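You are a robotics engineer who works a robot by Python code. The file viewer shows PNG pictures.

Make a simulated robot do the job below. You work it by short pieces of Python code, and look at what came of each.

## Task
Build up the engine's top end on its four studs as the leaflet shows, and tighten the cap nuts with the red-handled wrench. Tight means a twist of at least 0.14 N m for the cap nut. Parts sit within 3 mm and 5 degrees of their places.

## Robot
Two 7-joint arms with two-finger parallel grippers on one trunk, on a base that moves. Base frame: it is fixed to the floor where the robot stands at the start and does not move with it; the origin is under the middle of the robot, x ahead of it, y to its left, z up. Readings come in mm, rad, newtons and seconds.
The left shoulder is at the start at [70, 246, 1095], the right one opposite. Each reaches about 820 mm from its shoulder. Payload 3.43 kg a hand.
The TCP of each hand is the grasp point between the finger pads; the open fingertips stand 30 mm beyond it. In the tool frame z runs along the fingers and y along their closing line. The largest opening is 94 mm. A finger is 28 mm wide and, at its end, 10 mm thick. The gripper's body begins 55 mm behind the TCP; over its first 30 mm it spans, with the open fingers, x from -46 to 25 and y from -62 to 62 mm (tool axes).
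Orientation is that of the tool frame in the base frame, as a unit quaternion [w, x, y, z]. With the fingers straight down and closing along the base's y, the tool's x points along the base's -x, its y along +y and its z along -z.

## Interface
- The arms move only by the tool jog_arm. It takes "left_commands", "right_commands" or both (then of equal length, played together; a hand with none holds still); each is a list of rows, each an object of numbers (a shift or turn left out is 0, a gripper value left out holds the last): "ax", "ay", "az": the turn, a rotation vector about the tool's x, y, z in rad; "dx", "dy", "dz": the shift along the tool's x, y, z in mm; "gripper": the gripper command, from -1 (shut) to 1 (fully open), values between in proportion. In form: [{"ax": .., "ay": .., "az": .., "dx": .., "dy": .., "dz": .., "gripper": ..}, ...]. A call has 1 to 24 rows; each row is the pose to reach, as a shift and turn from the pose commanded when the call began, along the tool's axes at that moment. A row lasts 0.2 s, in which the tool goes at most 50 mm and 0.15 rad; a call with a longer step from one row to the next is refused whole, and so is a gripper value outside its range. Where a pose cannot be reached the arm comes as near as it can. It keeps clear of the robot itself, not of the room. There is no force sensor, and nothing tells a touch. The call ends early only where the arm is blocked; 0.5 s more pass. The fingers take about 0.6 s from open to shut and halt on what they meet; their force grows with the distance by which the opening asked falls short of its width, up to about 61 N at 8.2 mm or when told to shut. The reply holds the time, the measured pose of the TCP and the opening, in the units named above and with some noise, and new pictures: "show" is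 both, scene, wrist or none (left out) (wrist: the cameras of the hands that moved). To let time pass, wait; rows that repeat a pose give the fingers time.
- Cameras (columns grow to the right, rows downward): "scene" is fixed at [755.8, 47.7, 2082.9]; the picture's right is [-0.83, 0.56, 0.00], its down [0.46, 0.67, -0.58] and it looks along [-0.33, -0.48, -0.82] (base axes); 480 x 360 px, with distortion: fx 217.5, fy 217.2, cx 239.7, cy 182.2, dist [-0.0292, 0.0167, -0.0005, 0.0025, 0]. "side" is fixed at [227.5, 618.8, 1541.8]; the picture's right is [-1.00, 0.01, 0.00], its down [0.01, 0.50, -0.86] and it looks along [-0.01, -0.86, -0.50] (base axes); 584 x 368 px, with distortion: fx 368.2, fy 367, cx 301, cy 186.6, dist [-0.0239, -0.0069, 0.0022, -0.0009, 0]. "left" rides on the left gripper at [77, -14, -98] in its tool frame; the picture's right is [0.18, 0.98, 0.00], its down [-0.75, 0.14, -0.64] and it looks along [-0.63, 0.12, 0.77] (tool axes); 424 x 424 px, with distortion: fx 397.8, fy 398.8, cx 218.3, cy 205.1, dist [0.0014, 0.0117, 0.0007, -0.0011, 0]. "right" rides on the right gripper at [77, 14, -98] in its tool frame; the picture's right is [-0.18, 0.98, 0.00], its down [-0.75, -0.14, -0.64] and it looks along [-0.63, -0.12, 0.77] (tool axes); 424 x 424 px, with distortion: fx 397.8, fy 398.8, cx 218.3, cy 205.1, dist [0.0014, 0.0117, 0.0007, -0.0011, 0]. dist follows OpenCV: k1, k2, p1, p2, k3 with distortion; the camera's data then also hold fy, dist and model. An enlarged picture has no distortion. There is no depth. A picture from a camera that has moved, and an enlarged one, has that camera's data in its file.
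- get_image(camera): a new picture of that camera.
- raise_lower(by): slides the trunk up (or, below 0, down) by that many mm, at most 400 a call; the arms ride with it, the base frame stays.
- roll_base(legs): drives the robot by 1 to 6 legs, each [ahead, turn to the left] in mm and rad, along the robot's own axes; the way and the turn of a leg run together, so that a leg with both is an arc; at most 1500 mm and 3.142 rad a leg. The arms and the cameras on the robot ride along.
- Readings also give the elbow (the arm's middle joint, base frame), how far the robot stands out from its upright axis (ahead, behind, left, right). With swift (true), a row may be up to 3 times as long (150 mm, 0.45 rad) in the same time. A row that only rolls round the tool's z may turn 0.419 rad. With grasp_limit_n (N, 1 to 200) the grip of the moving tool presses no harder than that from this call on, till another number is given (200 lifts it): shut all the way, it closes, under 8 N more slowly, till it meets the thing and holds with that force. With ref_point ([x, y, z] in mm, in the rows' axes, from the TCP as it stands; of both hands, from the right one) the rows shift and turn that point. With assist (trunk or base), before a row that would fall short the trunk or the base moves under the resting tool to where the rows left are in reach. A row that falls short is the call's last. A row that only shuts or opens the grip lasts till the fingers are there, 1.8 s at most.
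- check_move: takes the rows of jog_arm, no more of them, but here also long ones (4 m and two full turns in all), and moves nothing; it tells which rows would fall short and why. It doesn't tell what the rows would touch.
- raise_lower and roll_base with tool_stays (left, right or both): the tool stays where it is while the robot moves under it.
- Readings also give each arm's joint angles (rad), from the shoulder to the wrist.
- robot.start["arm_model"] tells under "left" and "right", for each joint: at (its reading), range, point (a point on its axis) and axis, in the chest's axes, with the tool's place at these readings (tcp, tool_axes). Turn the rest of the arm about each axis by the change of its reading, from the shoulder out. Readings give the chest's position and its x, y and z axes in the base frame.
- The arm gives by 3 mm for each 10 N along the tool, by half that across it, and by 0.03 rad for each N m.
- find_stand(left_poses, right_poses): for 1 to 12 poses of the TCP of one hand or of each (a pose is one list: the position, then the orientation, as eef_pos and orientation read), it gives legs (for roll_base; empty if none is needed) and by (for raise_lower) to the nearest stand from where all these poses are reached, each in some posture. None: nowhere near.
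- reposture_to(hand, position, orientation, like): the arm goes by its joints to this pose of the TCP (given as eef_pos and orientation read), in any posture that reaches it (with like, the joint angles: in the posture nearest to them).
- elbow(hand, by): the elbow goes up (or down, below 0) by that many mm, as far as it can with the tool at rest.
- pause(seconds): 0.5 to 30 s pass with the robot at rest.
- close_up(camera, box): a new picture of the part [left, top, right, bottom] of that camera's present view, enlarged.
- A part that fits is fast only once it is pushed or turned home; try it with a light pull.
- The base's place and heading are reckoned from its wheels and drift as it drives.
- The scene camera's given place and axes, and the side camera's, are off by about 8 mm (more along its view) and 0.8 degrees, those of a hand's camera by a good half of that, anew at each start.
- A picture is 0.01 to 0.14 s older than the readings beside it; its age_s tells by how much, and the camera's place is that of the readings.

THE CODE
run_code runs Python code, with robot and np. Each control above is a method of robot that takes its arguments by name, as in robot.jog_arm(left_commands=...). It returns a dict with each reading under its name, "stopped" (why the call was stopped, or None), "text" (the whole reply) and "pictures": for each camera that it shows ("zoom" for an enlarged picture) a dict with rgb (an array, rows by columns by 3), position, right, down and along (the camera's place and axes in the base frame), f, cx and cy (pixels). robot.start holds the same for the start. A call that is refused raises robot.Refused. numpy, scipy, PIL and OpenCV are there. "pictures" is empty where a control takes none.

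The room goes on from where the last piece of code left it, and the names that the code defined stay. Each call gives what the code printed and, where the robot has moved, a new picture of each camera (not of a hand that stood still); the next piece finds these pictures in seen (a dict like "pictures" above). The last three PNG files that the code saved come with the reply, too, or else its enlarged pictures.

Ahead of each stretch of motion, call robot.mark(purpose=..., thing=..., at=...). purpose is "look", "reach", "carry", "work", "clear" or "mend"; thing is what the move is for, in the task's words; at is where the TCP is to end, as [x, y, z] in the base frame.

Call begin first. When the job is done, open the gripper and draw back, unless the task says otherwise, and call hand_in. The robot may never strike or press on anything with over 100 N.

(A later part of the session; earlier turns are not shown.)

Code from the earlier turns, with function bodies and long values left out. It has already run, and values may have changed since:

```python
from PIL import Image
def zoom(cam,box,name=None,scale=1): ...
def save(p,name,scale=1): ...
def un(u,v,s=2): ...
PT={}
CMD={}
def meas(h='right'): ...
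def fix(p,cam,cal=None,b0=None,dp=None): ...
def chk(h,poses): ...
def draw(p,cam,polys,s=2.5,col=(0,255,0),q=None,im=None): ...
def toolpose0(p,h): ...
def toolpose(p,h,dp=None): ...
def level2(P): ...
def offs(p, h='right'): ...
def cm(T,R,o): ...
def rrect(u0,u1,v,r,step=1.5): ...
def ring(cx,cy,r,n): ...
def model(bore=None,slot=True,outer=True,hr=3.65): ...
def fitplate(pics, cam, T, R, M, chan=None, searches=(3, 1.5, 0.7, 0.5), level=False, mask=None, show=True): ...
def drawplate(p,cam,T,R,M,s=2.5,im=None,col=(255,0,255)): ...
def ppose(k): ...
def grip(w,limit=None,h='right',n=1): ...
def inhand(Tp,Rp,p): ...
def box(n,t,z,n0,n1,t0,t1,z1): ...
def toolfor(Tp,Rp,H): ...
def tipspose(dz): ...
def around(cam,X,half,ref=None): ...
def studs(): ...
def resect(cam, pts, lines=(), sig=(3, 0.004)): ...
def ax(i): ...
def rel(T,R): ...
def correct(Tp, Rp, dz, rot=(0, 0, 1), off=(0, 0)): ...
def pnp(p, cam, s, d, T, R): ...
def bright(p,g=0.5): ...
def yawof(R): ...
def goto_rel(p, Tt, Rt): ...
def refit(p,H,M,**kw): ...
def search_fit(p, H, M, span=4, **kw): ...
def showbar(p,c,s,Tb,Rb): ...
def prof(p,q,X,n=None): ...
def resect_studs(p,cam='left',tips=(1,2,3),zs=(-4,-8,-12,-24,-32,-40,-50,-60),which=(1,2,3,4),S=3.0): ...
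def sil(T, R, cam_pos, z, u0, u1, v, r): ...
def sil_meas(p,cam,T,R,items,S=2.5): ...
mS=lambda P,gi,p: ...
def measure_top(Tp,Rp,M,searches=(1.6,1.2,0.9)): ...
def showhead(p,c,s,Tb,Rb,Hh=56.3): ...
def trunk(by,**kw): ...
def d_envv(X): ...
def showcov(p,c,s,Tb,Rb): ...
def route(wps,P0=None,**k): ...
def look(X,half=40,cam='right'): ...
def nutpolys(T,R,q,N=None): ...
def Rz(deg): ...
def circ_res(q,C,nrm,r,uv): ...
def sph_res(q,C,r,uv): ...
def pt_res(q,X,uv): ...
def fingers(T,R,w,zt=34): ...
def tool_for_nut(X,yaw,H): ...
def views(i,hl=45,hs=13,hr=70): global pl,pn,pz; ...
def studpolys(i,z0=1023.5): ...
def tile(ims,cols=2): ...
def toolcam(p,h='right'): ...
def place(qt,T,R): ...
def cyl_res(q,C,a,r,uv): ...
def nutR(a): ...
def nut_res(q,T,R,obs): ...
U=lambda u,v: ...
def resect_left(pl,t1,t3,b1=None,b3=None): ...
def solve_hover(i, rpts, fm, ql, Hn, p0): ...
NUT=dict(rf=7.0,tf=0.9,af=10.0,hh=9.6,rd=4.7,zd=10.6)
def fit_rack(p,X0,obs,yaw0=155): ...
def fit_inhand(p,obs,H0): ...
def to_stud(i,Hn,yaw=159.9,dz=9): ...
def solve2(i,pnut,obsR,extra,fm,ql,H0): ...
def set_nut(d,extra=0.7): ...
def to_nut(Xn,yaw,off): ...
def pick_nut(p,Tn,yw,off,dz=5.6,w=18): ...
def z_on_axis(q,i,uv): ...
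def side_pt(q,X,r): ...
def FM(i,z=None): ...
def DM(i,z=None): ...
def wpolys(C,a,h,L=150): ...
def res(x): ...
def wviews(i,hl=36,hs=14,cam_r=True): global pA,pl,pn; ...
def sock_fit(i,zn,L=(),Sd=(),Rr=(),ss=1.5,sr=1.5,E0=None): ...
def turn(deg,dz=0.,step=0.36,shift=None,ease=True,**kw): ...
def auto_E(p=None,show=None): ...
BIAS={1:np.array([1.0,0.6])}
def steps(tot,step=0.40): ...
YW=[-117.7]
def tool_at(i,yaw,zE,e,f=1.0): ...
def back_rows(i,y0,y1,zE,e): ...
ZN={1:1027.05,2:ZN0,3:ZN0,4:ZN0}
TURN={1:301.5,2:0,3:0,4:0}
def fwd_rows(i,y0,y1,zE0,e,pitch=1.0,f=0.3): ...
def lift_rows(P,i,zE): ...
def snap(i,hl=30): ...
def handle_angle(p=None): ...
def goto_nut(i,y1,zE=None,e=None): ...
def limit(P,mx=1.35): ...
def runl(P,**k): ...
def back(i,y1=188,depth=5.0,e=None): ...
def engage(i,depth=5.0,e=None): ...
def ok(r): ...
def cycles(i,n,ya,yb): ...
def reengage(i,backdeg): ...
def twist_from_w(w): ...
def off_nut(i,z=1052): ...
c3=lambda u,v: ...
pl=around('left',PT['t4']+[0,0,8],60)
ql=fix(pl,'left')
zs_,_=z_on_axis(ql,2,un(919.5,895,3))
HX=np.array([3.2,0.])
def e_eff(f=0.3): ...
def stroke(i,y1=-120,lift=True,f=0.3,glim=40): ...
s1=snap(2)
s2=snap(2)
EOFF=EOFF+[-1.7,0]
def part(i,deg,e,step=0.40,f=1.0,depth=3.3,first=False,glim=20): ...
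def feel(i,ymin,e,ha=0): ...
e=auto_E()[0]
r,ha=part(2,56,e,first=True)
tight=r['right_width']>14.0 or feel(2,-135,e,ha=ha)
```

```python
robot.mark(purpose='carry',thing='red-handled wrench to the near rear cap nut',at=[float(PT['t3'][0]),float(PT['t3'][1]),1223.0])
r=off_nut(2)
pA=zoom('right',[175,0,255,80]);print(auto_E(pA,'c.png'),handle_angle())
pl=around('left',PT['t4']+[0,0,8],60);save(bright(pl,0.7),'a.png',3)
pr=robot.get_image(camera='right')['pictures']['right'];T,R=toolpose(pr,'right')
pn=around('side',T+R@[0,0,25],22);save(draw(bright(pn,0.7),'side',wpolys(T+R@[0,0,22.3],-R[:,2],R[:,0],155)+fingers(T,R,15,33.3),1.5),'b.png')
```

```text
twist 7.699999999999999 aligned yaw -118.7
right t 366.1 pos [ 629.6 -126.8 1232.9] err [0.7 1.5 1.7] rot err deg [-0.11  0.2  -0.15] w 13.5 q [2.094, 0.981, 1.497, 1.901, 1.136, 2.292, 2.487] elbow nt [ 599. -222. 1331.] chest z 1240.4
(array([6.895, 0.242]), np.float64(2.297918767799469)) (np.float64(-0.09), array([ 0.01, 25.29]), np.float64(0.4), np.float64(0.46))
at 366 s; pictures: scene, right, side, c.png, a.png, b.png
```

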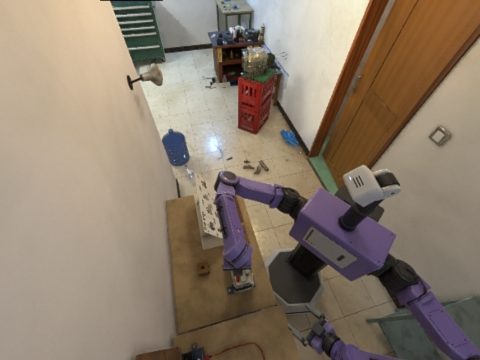

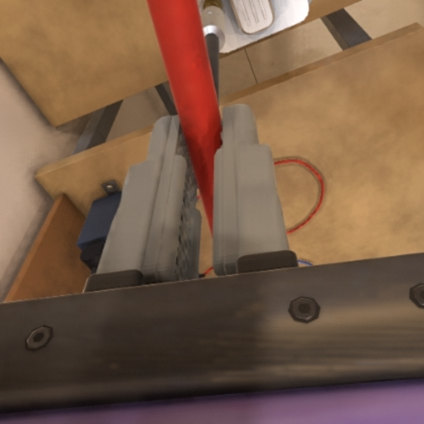

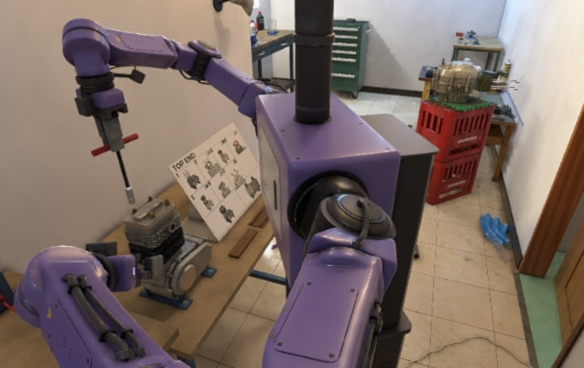

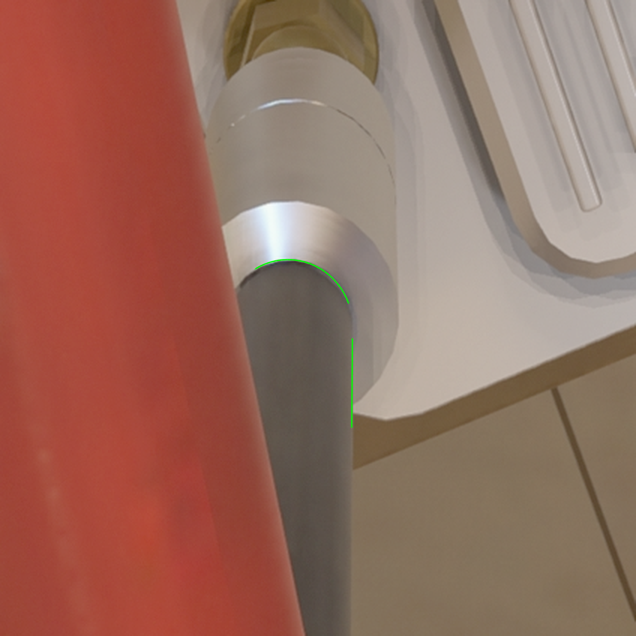

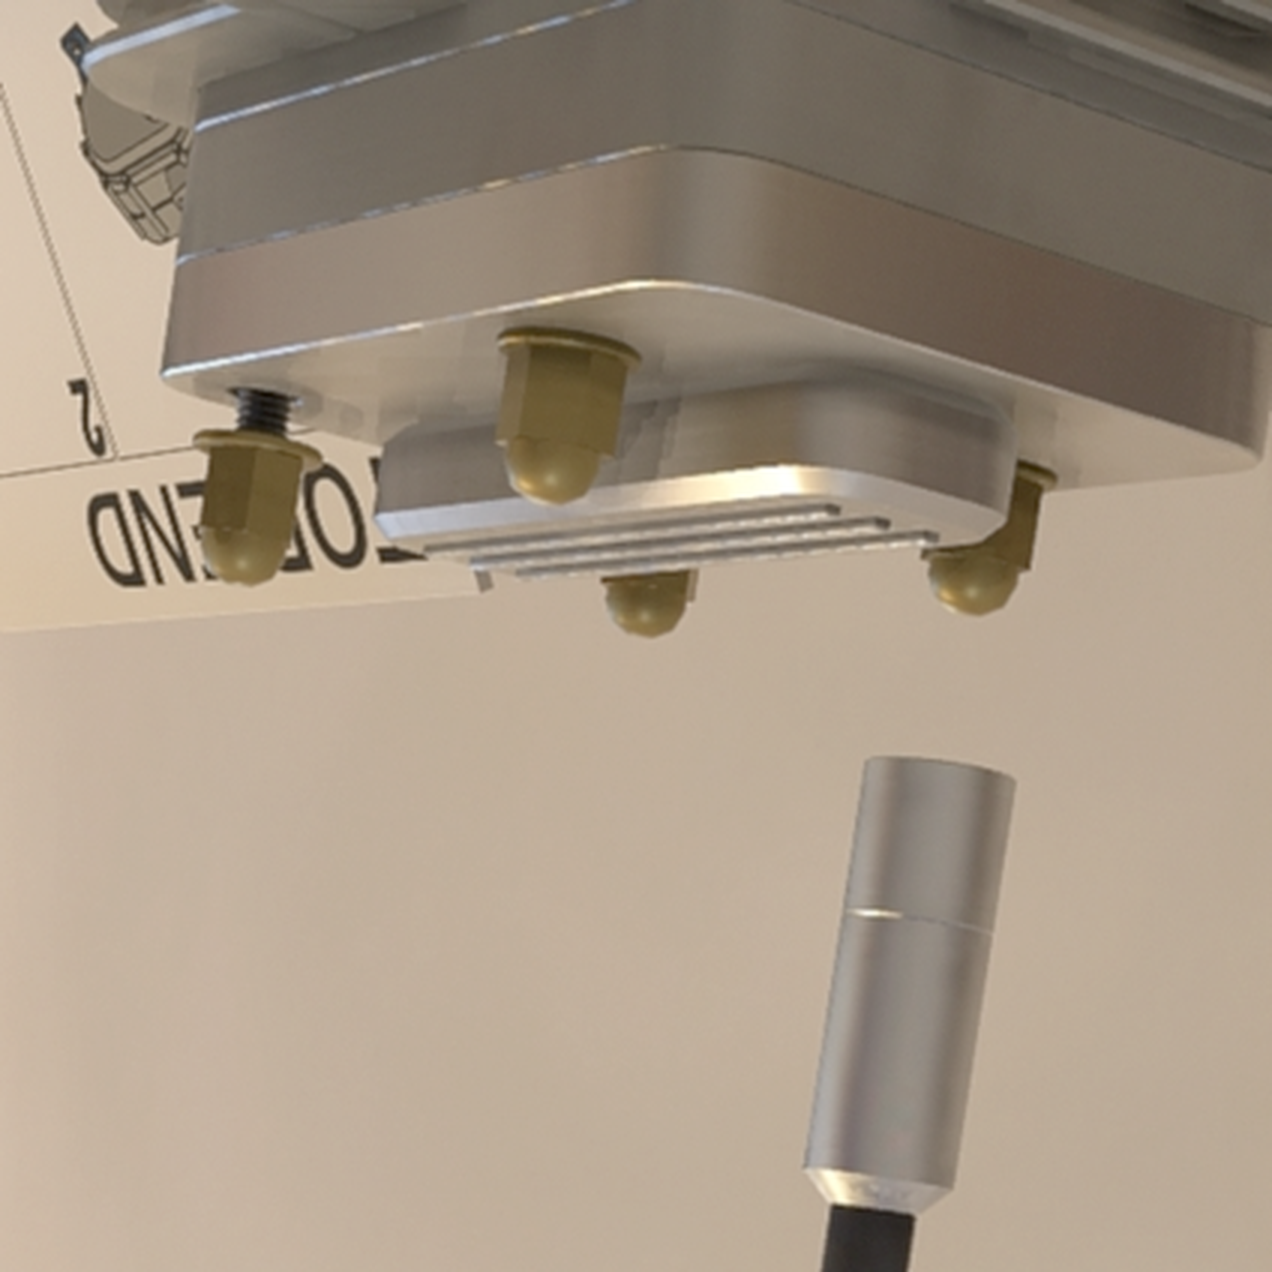

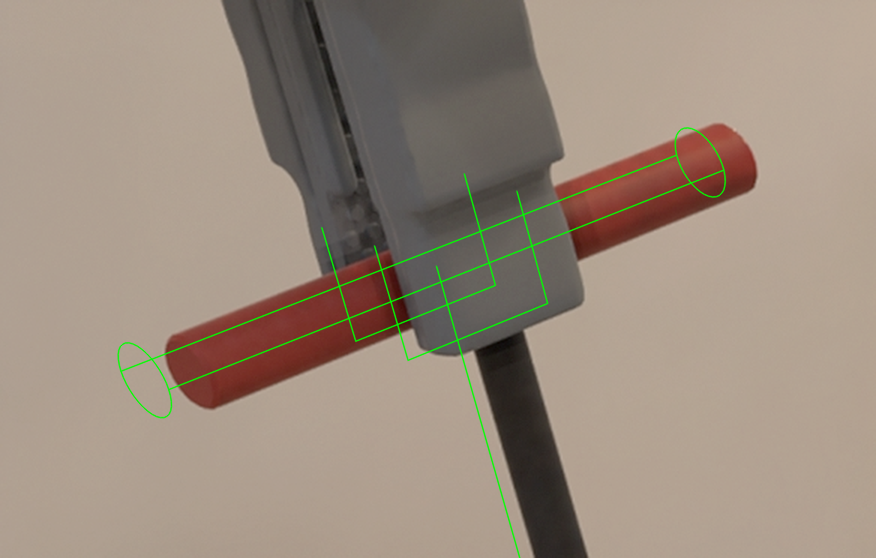

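```python
resect('left',[(pl,FM(3),*un(259,448,3),0.5),(pl,FM(1,ZN[1]),*un(570,349,3),0.5),(pl,DM(4,ZN[4]),*un(647,596,3),0.5)],[],sig=(2.5,0.002));ql=fix(pl,'left')
ZN[2]=z_on_axis(ql,2,un(975,570,3))[0]-NUT['zd'];zs_,_=z_on_axis(ql,2,un(941,772,3));print('nut2',ZN[2],'socket end',zs_,'ZOFF',CMD['right'][0][2]-zs_)
BIAS[3]=np.array([0.0,0.0])
P=goto_nut(3,189.5,zE=ZN[3]+15.3+2.5);print(len(P),chk('right',P))
r=runl(P,grasp_limit_n=40);YW[0]=189.5;wviews(3,45);print(auto_E(pA))
```

```text
resect left [-0.94  2.   -1.68] [-0.02 -0.01 -0.04] res [-0.2 -0.   0.4 -0.4 -0.2  0.5]
nut2 1022.3932853979578 socket end 1053.617772453392 ZOFF 177.57397426824855
18 every row is in reach
right t 370.2 pos [ 563.4 -167.4 1224.7] err [ 0.4  0.4 -0.1] rot err deg [ 0.11  0.01 -0.1 ] w 13.0 q [2.503, 1.178, 1.148, 2.18, 1.34, 2.18, -2.857] elbow nt [ 556. -291. 1342.] chest z 1238.3
(array([6.895, 0.455]), np.float64(1.9936406719808268))
at 370 s; pictures: scene, right, side, a.png, b.png, c.png
```

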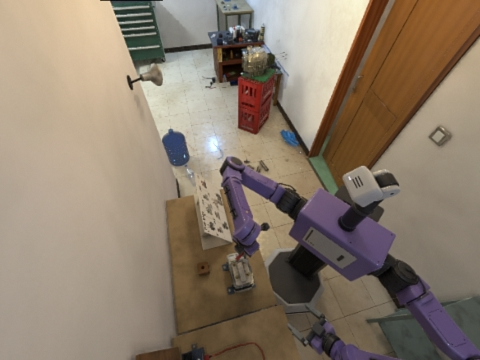

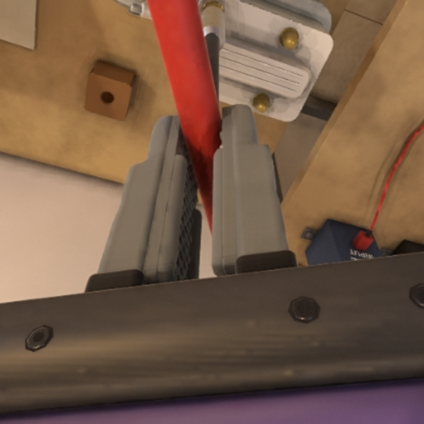

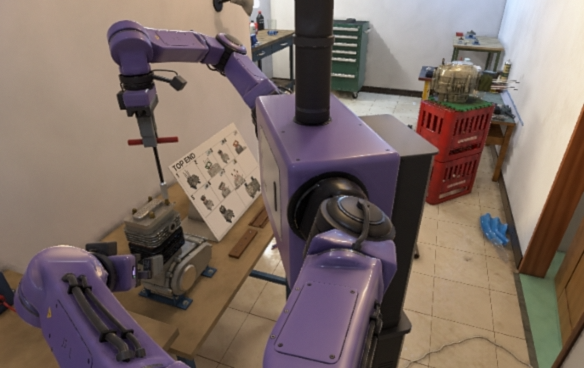

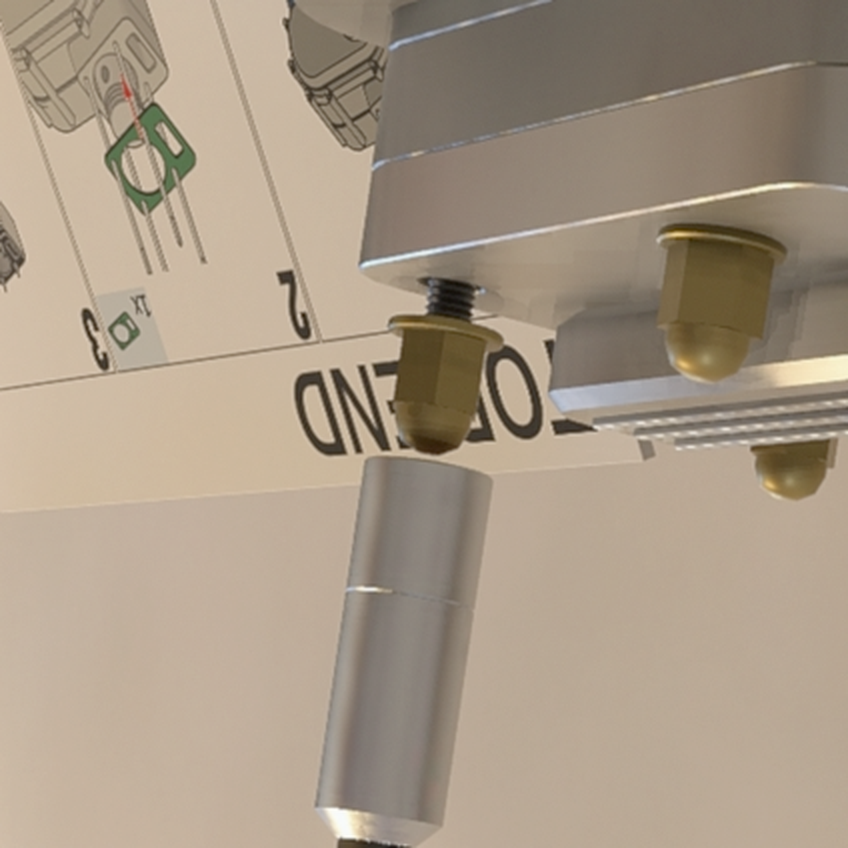

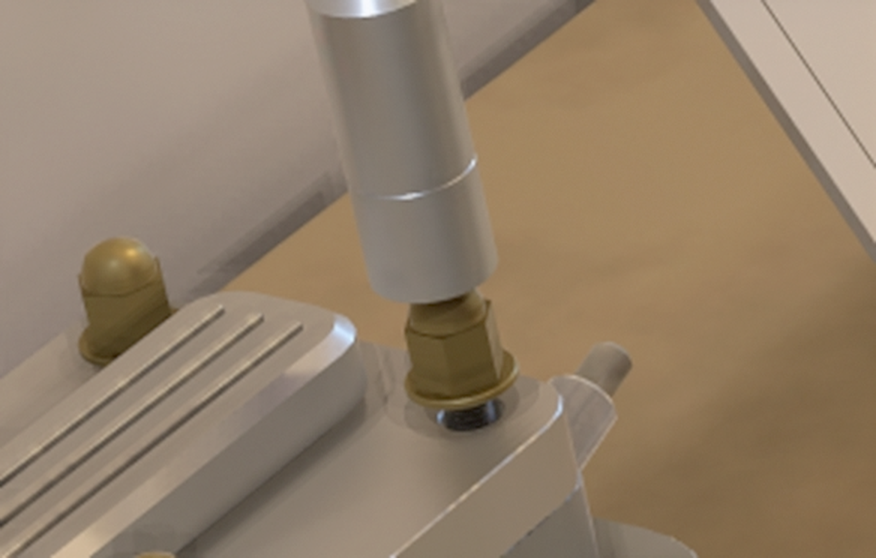

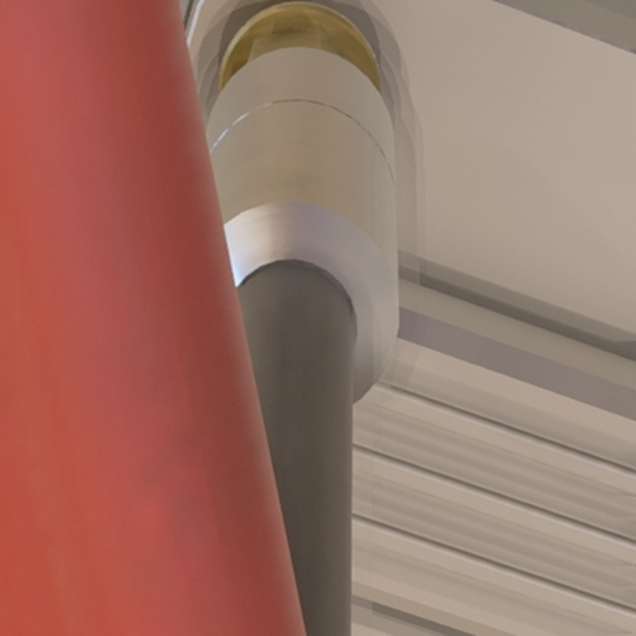

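```python
ZOFF=179.3;BIAS[3]=np.array([0.2,0.1])
robot.mark(purpose='work',thing='cap nut on the near rear stud, with the red-handled wrench',at=[float(PT['t3'][0]),float(PT['t3'][1]),1206.0])
r=engage(3)
save(snap(3),'a.png',1.3);print(auto_E(),handle_angle())
```

```text
right t 371.5 pos [ 563.1 -166.8 1212.3] err [0.2 1.3 0.2] rot err deg [-0.02  0.23 -0.1 ] w 13.0 q [2.482, 1.187, 1.14, 2.201, 1.337, 2.147, -2.833] elbow nt [ 558. -289. 1335.] chest z 1238.3
(array([7.037, 0.1  ]), np.float64(2.0083606041210484)) (np.float64(-0.09), array([-0.02, 25.53]), np.float64(0.2), np.float64(0.3))
at 372 s; pictures: scene, right, side, a.png
```

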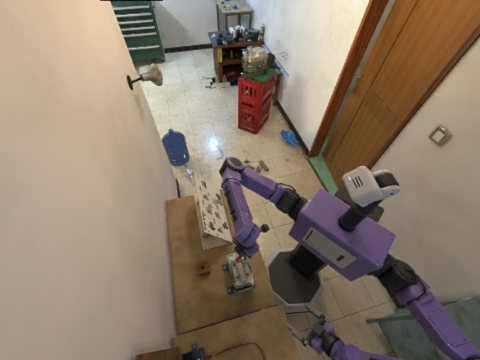

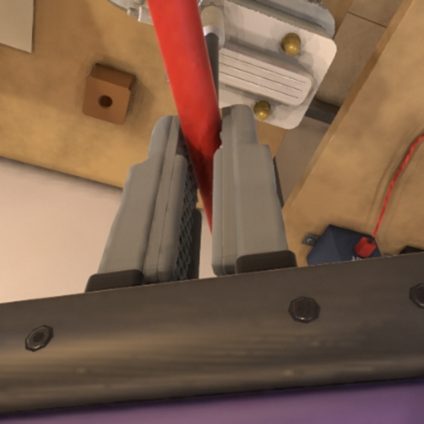

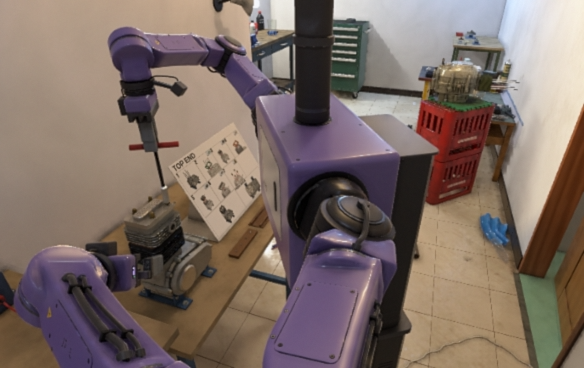

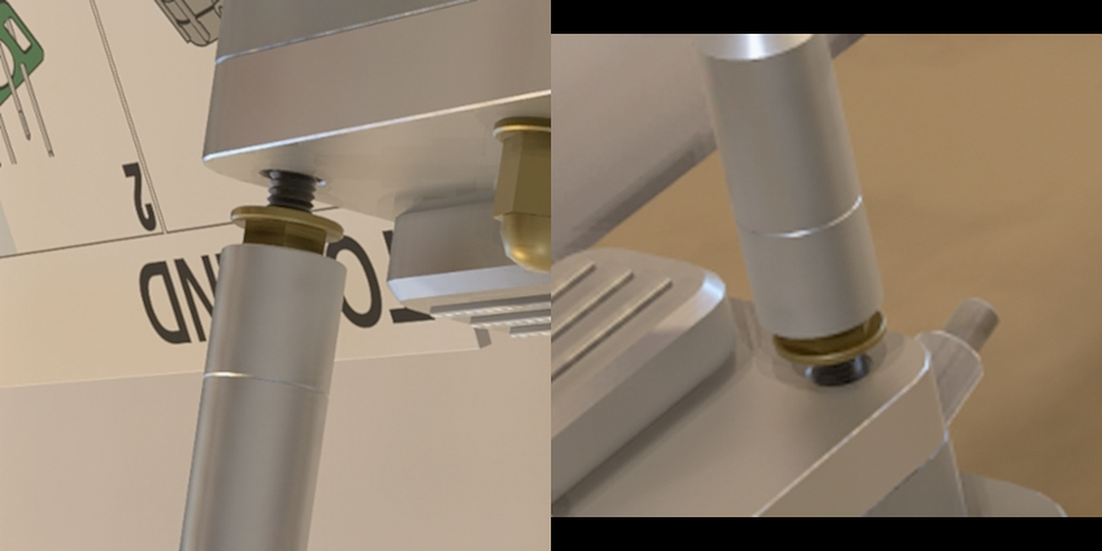

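```python
r=stroke(3,-130,f=0.0,glim=25);s1=snap(3);ok(r);print(auto_E(),handle_angle())
save(s1,'a.png',1.3)
```

```text
right t 375.4 pos [ 558.7 -166.2 1219.8] err [0.6 0.2 0.6] rot err deg [ 0.1   0.31 -0.02] w 13.3 q [2.224, 1.213, 1.443, 2.201, 1.215, 2.297, 2.653] elbow nt [ 571. -286. 1313.] chest z 1238.4
turned 311.5 zn 1026.93 e [7.  0.1]
(array([ 4.624, -1.675]), np.float64(2.3715085410705696)) (np.float64(-0.12), array([-0.08, 26.29]), np.float64(0.2), np.float64(0.44))
at 375 s; pictures: scene, right, side, a.png
```

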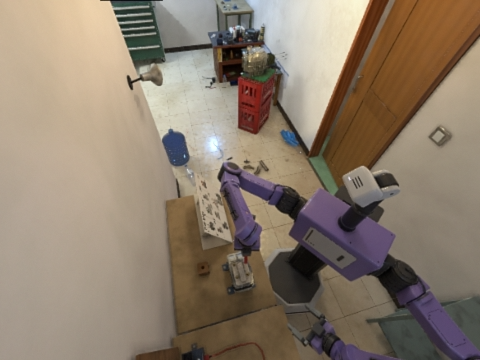

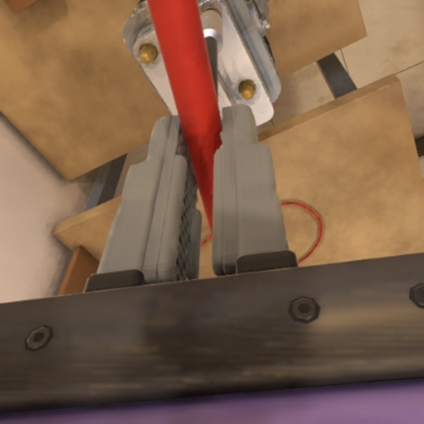

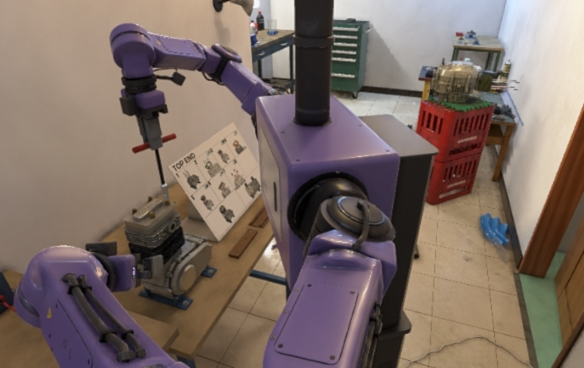

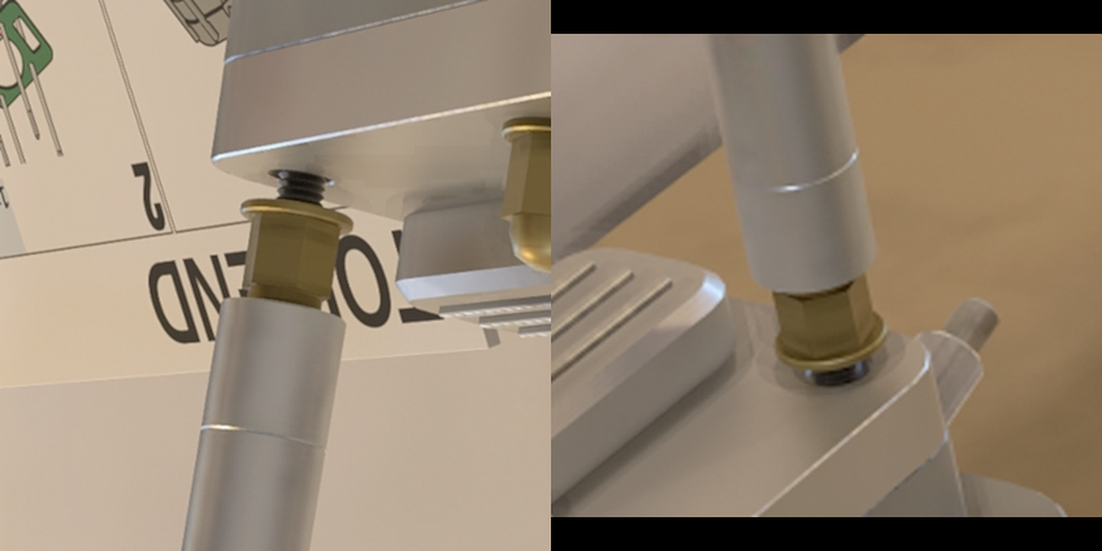

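```python
def steps(tot,step=0.28):
    n=int(np.ceil((tot-0.3)/step));return np.cumsum([0.15-1e-3]+[(tot-0.3+2e-3)/n]*n+[0.15-1e-3])
HX=np.array([4.5,-0.3]);ZOFF=180.0
def back(i,y1=188,depth=5.0,e=None):
    e=auto_E()[0] if e is None else e;zl=ZN[i]+9.6+3.4
    path=back_rows(i,YW[0],y1,zl,e)+[tool_at(i,y1,z,e) for z in(zl-1.0,zl-4,ZN[i]+depth)]
    r=runl(path,grasp_limit_n=50);YW[0]=y1;return r
r=back(3,178,depth=4.5);s1=snap(3);ok(r);print(auto_E(),handle_angle())
r=stroke(3,-130,f=0.5,glim=50);s2=snap(3);ok(r);print(auto_E(),handle_angle())
save(tile([s1,s2],1),'a.png',1.3)
```

```text
right t 380.3 pos [ 562.1 -166.2 1213. ] err [1.4 1.1 1.6] rot err deg [ 0.    0.11 -0.18] w 12.8 q [2.501, 1.187, 1.127, 2.208, 1.346, 2.142, -2.625] elbow nt [ 557. -291. 1335.] chest z 1238.1
(array([ 4.766, -1.391]), np.float64(1.8138685964871595)) (np.float64(0.03), array([-0.07, 25.97]), np.float64(0.27), np.float64(0.48))
right t 385.4 pos [ 557.3 -163.9 1219.5] err [-1.   0.9  0.4] rot err deg [ 0.05  0.15 -0.02] w 12.8 q [2.175, 1.213, 1.487, 2.211, 1.197, 2.3, 2.662] elbow nt [ 575. -285. 1312.] chest z 1241.3
turned 611.5 zn 1026.1 e [ 4.7 -1.3]
(array([ 5.546, -1.675]), np.float64(2.3713385433967002)) (np.float64(-0.12), array([-0.06, 26.13]), np.float64(0.16), np.float64(0.5))
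at 385 s; pictures: scene, side, a.png
```

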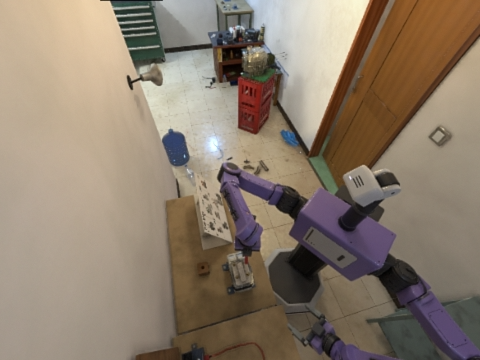

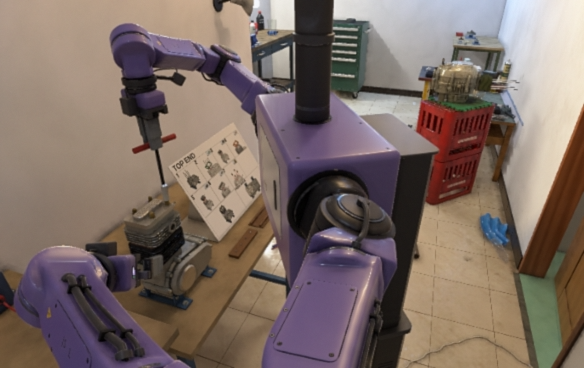

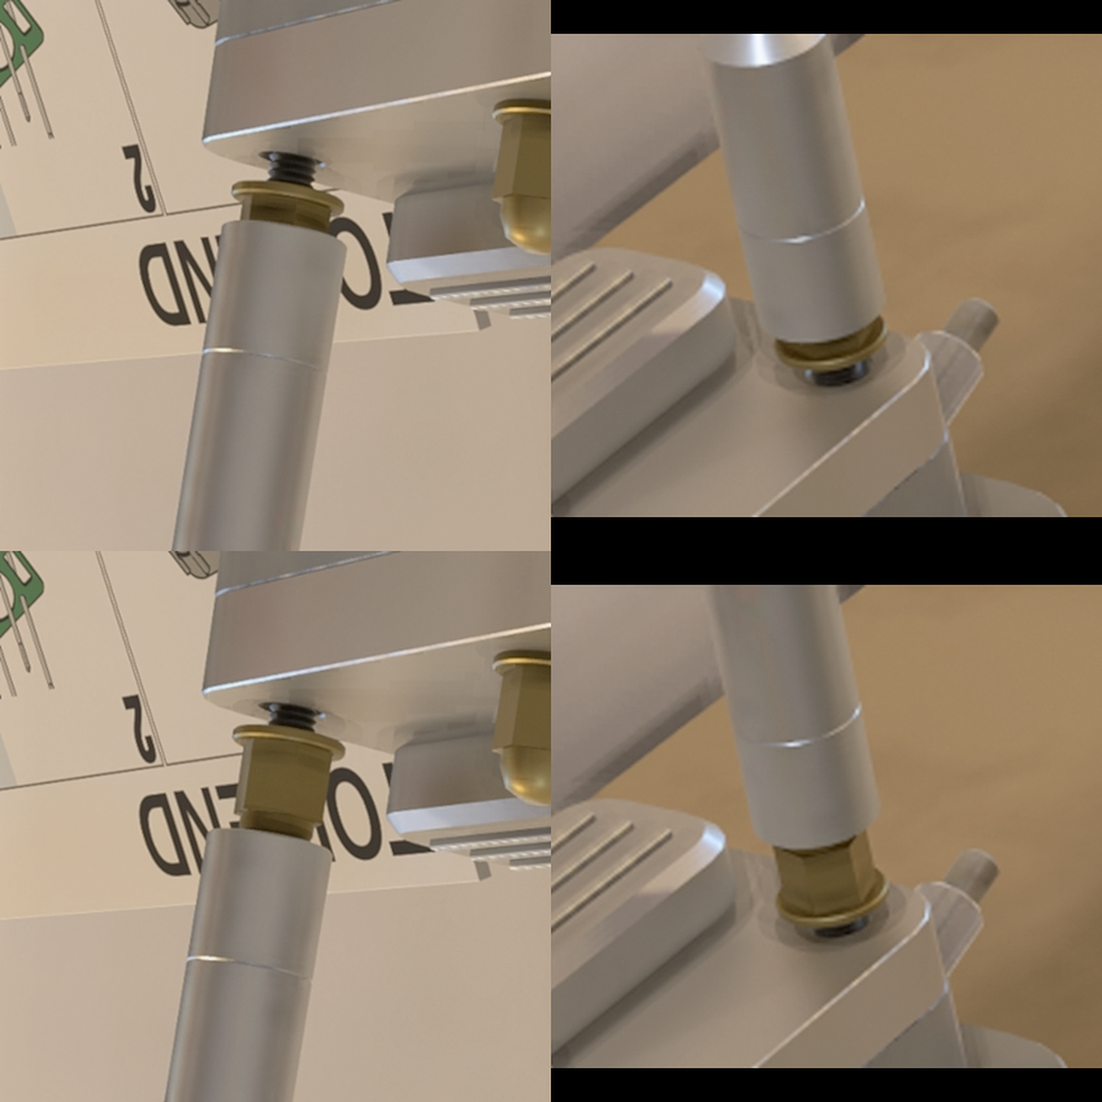

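```python
SN=[]
try:
    for k in range(3):
        r=back(3,178,depth=4.5);SN.append(snap(3)[:,:424]);ok(r);assert r['right_eef_pos'][2]-CMD['right'][0][2]<3.0
        r=stroke(3,-130,f=0.4,glim=50);SN.append(snap(3)[:,:424]);ok(r);H_=handle_angle();print(H_);assert H_[1][1]<28
finally: save(tile(SN,3),'a.png',1)
pl=around('left',PT['t3']+[0,0,0],30);save(bright(pl,0.7),'b.png',2)
```

```text
right t 390.5 pos [ 562.5 -166.5 1212.4] err [0.9 0.8 1.8] rot err deg [-0.11  0.   -0.29] w 12.8 q [2.459, 1.194, 1.164, 2.208, 1.326, 2.154, -2.625] elbow nt [ 561. -295. 1338.] chest z 1240.7
right t 395.6 pos [ 560.2 -166.  1219.4] err [ 1.6 -1.4  1.1] rot err deg [-0.26  0.   -0.02] w 12.8 q [2.201, 1.206, 1.463, 2.201, 1.199, 2.304, 2.653] elbow nt [ 575. -284. 1313.] chest z 1239.4
turned 911.5 zn 1025.27 e [ 5.6 -1.4]
(np.float64(-0.16), array([-0.05, 26.13]), np.float64(0.12), np.float64(0.45))
right t 400.7 pos [ 562.8 -168.3 1210.1] err [ 1.  -0.   0.3] rot err deg [-0.11  0.12 -0.06] w 12.8 q [2.477, 1.196, 1.141, 2.208, 1.332, 2.149, -2.632] elbow nt [ 555. -295. 1334.] chest z 1237.9
right t 405.8 pos [ 558.1 -162.3 1218.4] err [-0.9  2.4  1. ] rot err deg [-0.15  0.05  0.23] w 12.8 q [2.218, 1.201, 1.443, 2.203, 1.216, 2.29, 2.662] elbow nt [ 575. -283. 1312.] chest z 1237.9
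turned 1211.5 zn 1024.43 e [ 5.9 -0.3]
(np.float64(-0.13), array([-0.04, 26.09]), np.float64(0.08), np.float64(0.49))
right t 410.8 pos [ 562.3 -166.5 1210.3] err [0.2 1.6 1.4] rot err deg [-0.23  0.23 -0.18] w 12.8 q [2.473, 1.187, 1.143, 2.208, 1.333, 2.142, -2.623] elbow nt [ 561. -292. 1336.] chest z 1238.1
right t 416.2 pos [ 557.9 -165.9 1218.2] err [-1.  -1.4  1.6] rot err deg [ 0.05  0.15 -0.02] w 12.8 q [2.22, 1.211, 1.438, 2.206, 1.215, 2.283, 2.662] elbow nt [ 572. -283. 1316.] chest z 1240.5
turned 1511.5 zn 1023.6 e [ 6.1 -0.9]
(np.float64(-0.16), array([-0.03, 26.02]), np.float64(0.1), np.float64(0.48))
at 416 s; pictures: scene, side, a.png, b.png
```

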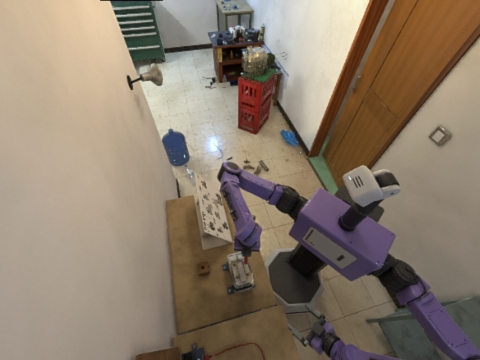

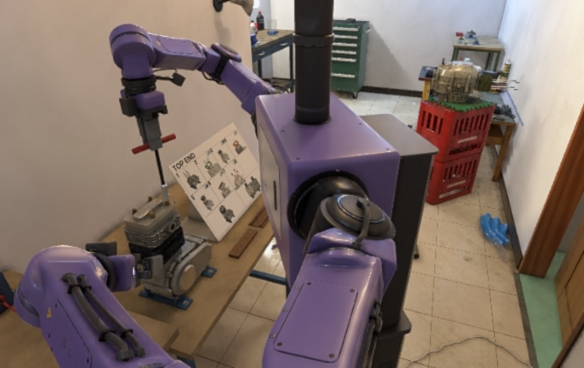

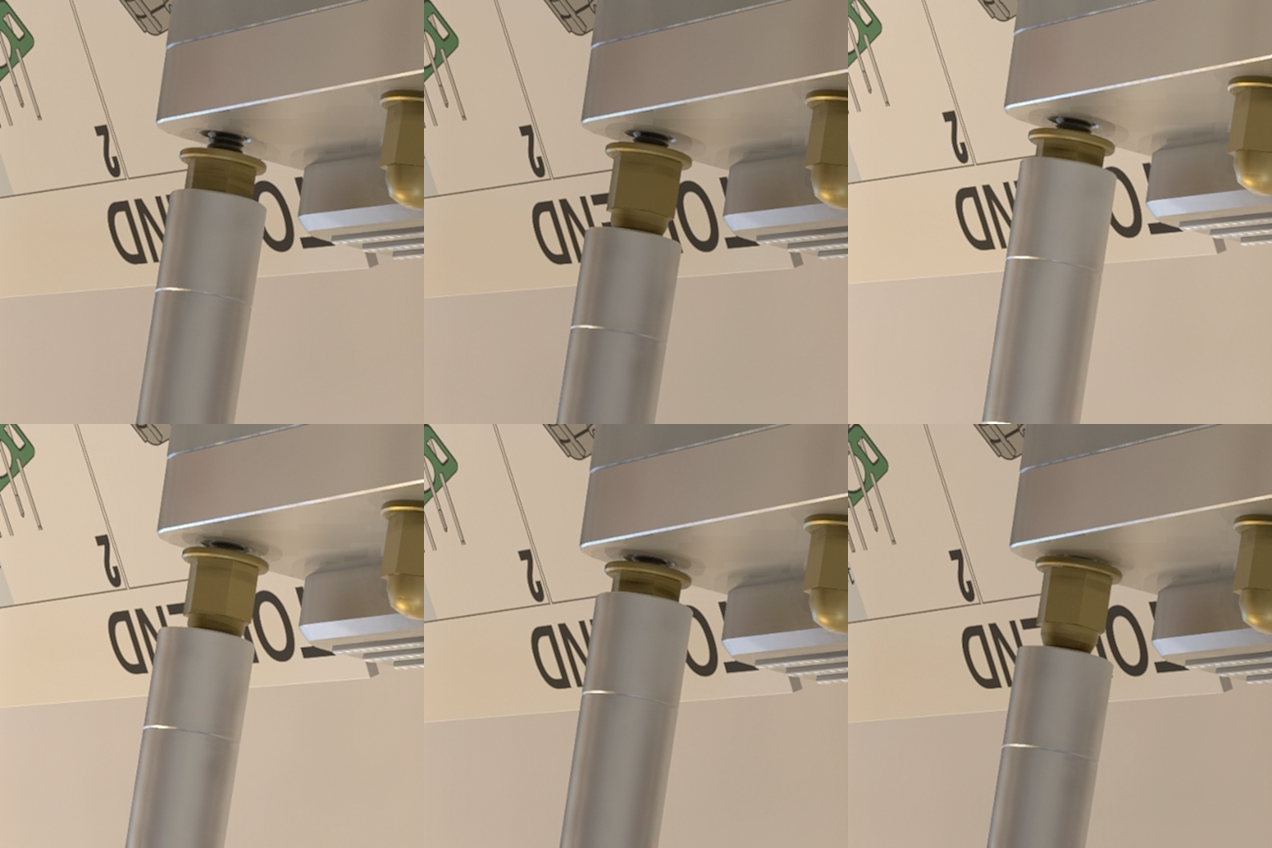

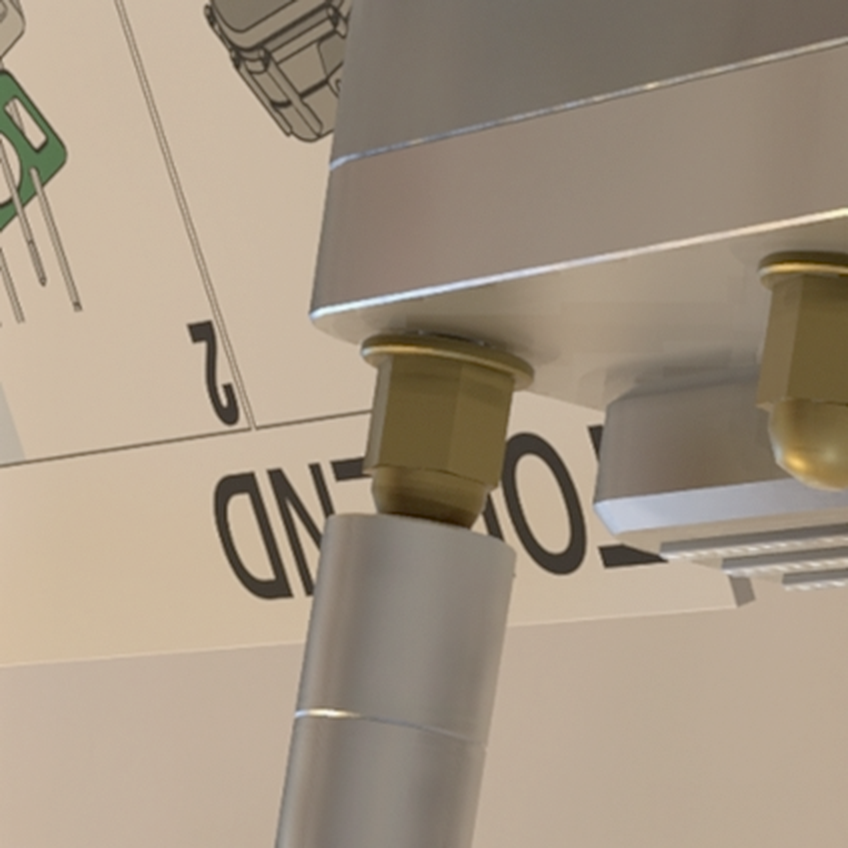

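```python
import inspect
robot.mark(purpose='work',thing='near rear cap nut, tightened with the red-handled wrench',at=[float(v) for v in tool_at(3,178,ZN[3]+4,np.array([6,-1]))[0]])
print(auto_E(),handle_angle())
r=back(3,178,depth=4.0);ok(r)
print(auto_E(),handle_angle())
wviews(3)
```

```text
(array([ 6.398, -1.178]), np.float64(2.3448540728056972)) (np.float64(-0.15), array([-0.03, 26.03]), np.float64(0.09), np.float64(0.51))
right t 421.1 pos [ 563.1 -168.2 1208.3] err [ 0.7 -0.3  0.7] rot err deg [-0.23  0.23 -0.29] w 12.8 q [2.482, 1.194, 1.126, 2.213, 1.333, 2.133, -2.62] elbow nt [ 559. -290. 1337.] chest z 1239.5
(array([ 6.185, -0.042]), np.float64(1.8572456775220259)) (np.float64(-0.01), array([-0.01, 25.61]), np.float64(0.28), np.float64(0.61))
at 421 s; pictures: scene, right, side, a.png, b.png, c.png
```

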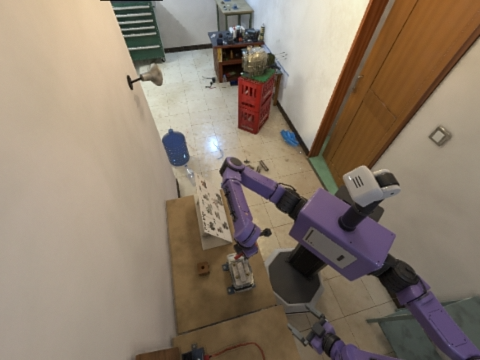

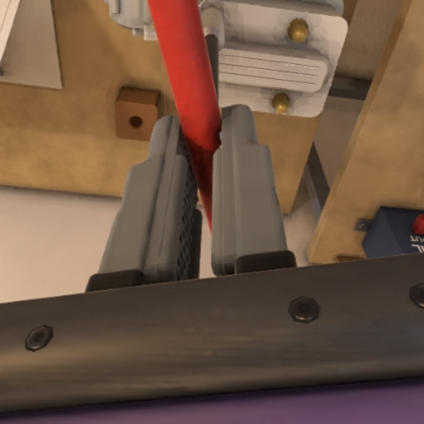

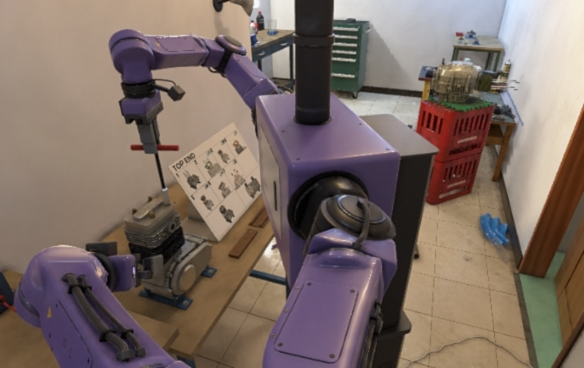

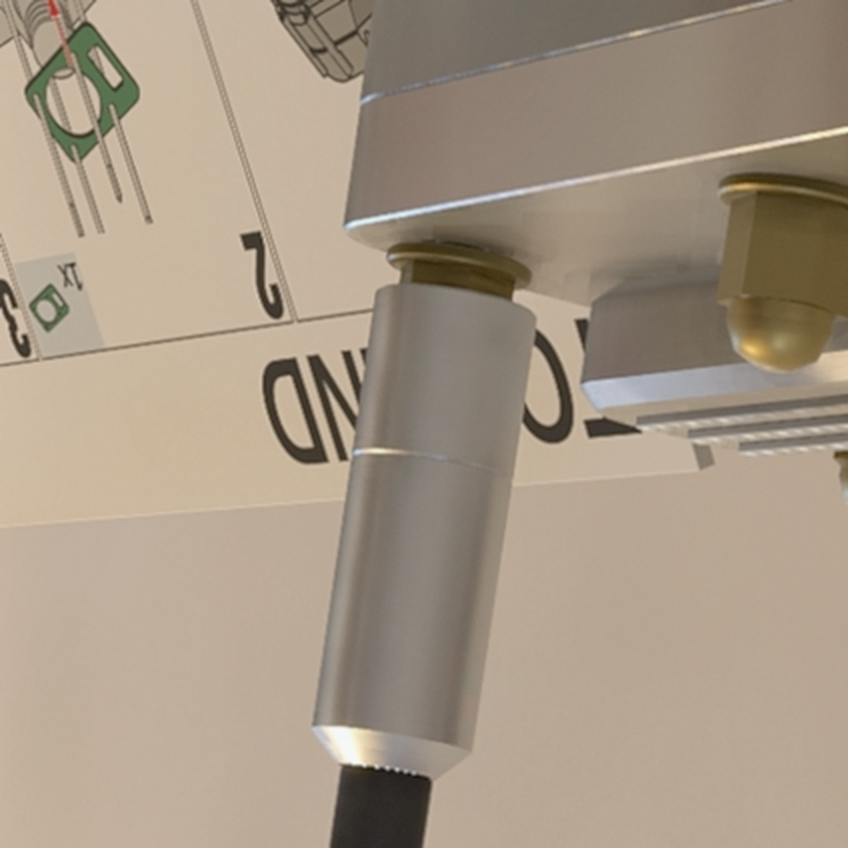

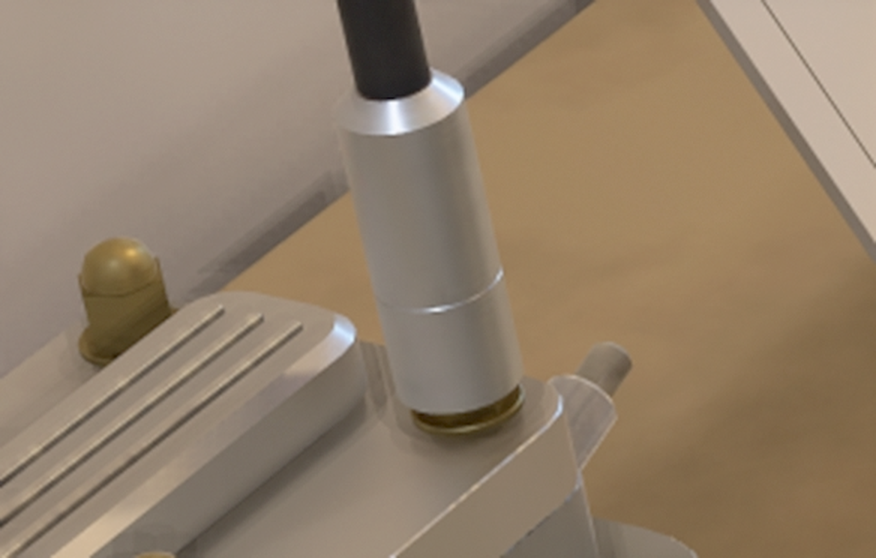

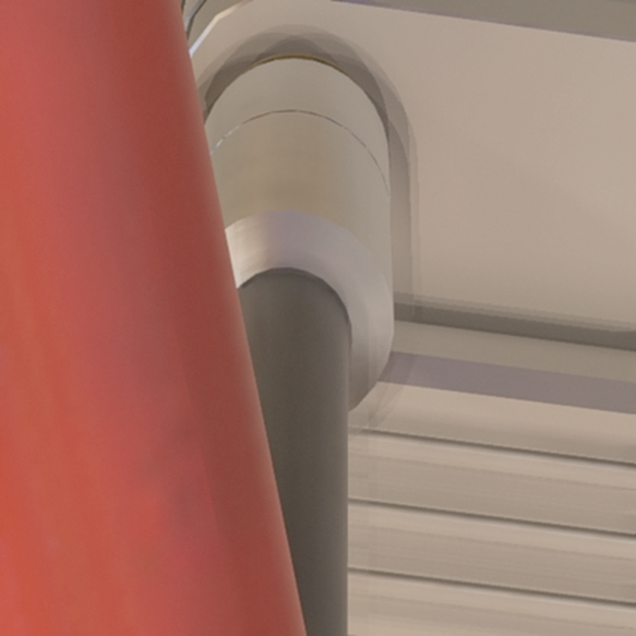

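```python
e=np.array([6.2,-0.5])
r,ha=part(3,218,e,first=True);ok(r)
print(auto_E())
Image.fromarray(snap(3)).save('a.png')
```

```text
right t 423.8 pos [ 552.1 -168.7 1207.2] err [-0.8  0.8  0.7] rot err deg [-0.03  0.25  0.01] w 13.0 q [2.293, 1.236, 1.346, 2.246, 1.25, 2.232, 1.171] elbow nt [ 565. -294. 1316.] chest z 1239.1
   turned 1721.5 yaw cmd -40 lag deg 0.01 w 13.0 handle -0.14 [ 0.01 26.02]
(array([ 5.12 , -2.882]), np.float64(2.262954065174905))
at 424 s; pictures: scene, right, side, a.png
```

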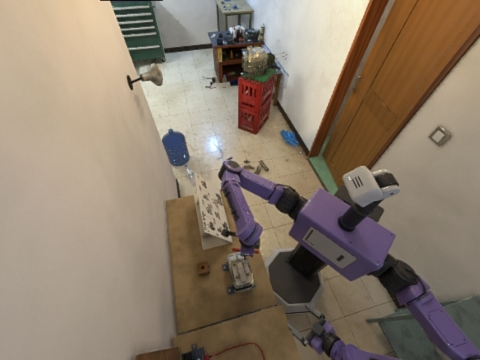

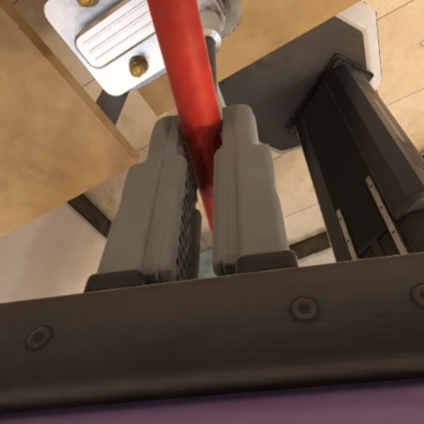

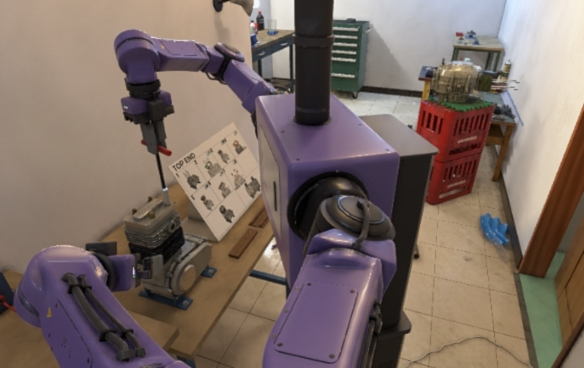

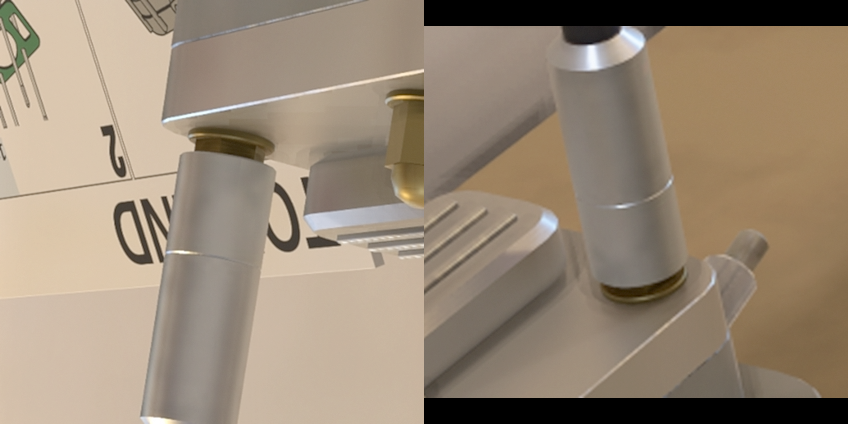

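```python
r,ha=part(3,60,e);ok(r)
t=feel(3,-135,e,ha);print(t,auto_E())
Image.fromarray(snap(3)).save('a.png')
```

```text
right t 425.3 pos [ 555.9 -164.5 1206.6] err [1.1 0.2 0.3] rot err deg [0.1  0.24 0.02] w 13.0 q [2.244, 1.225, 1.391, 2.236, 1.237, 2.238, 2.222] elbow nt [ 570. -292. 1312.] chest z 1239.1
   turned 1781.5 yaw cmd -100 lag deg 0.02 w 13.0 handle -0.08 [-0.07 26.14]
right t 426.6 pos [ 559.9 -161.9 1206.3] err [0.1 2.  0.2] rot err deg [-0.34  0.48  0.16] w 13.0 q [2.215, 1.21, 1.41, 2.213, 1.222, 2.251, 2.766] elbow nt [ 571. -286. 1315.] chest z 1239.1
   turned 1813.5 yaw cmd -132 lag deg 0.16 w 13.0 handle -0.11 [-0.08 26.3 ]
False (array([ 5.404, -1.817]), np.float64(2.3072997475415145))
at 427 s; pictures: scene, right, side, a.png
```

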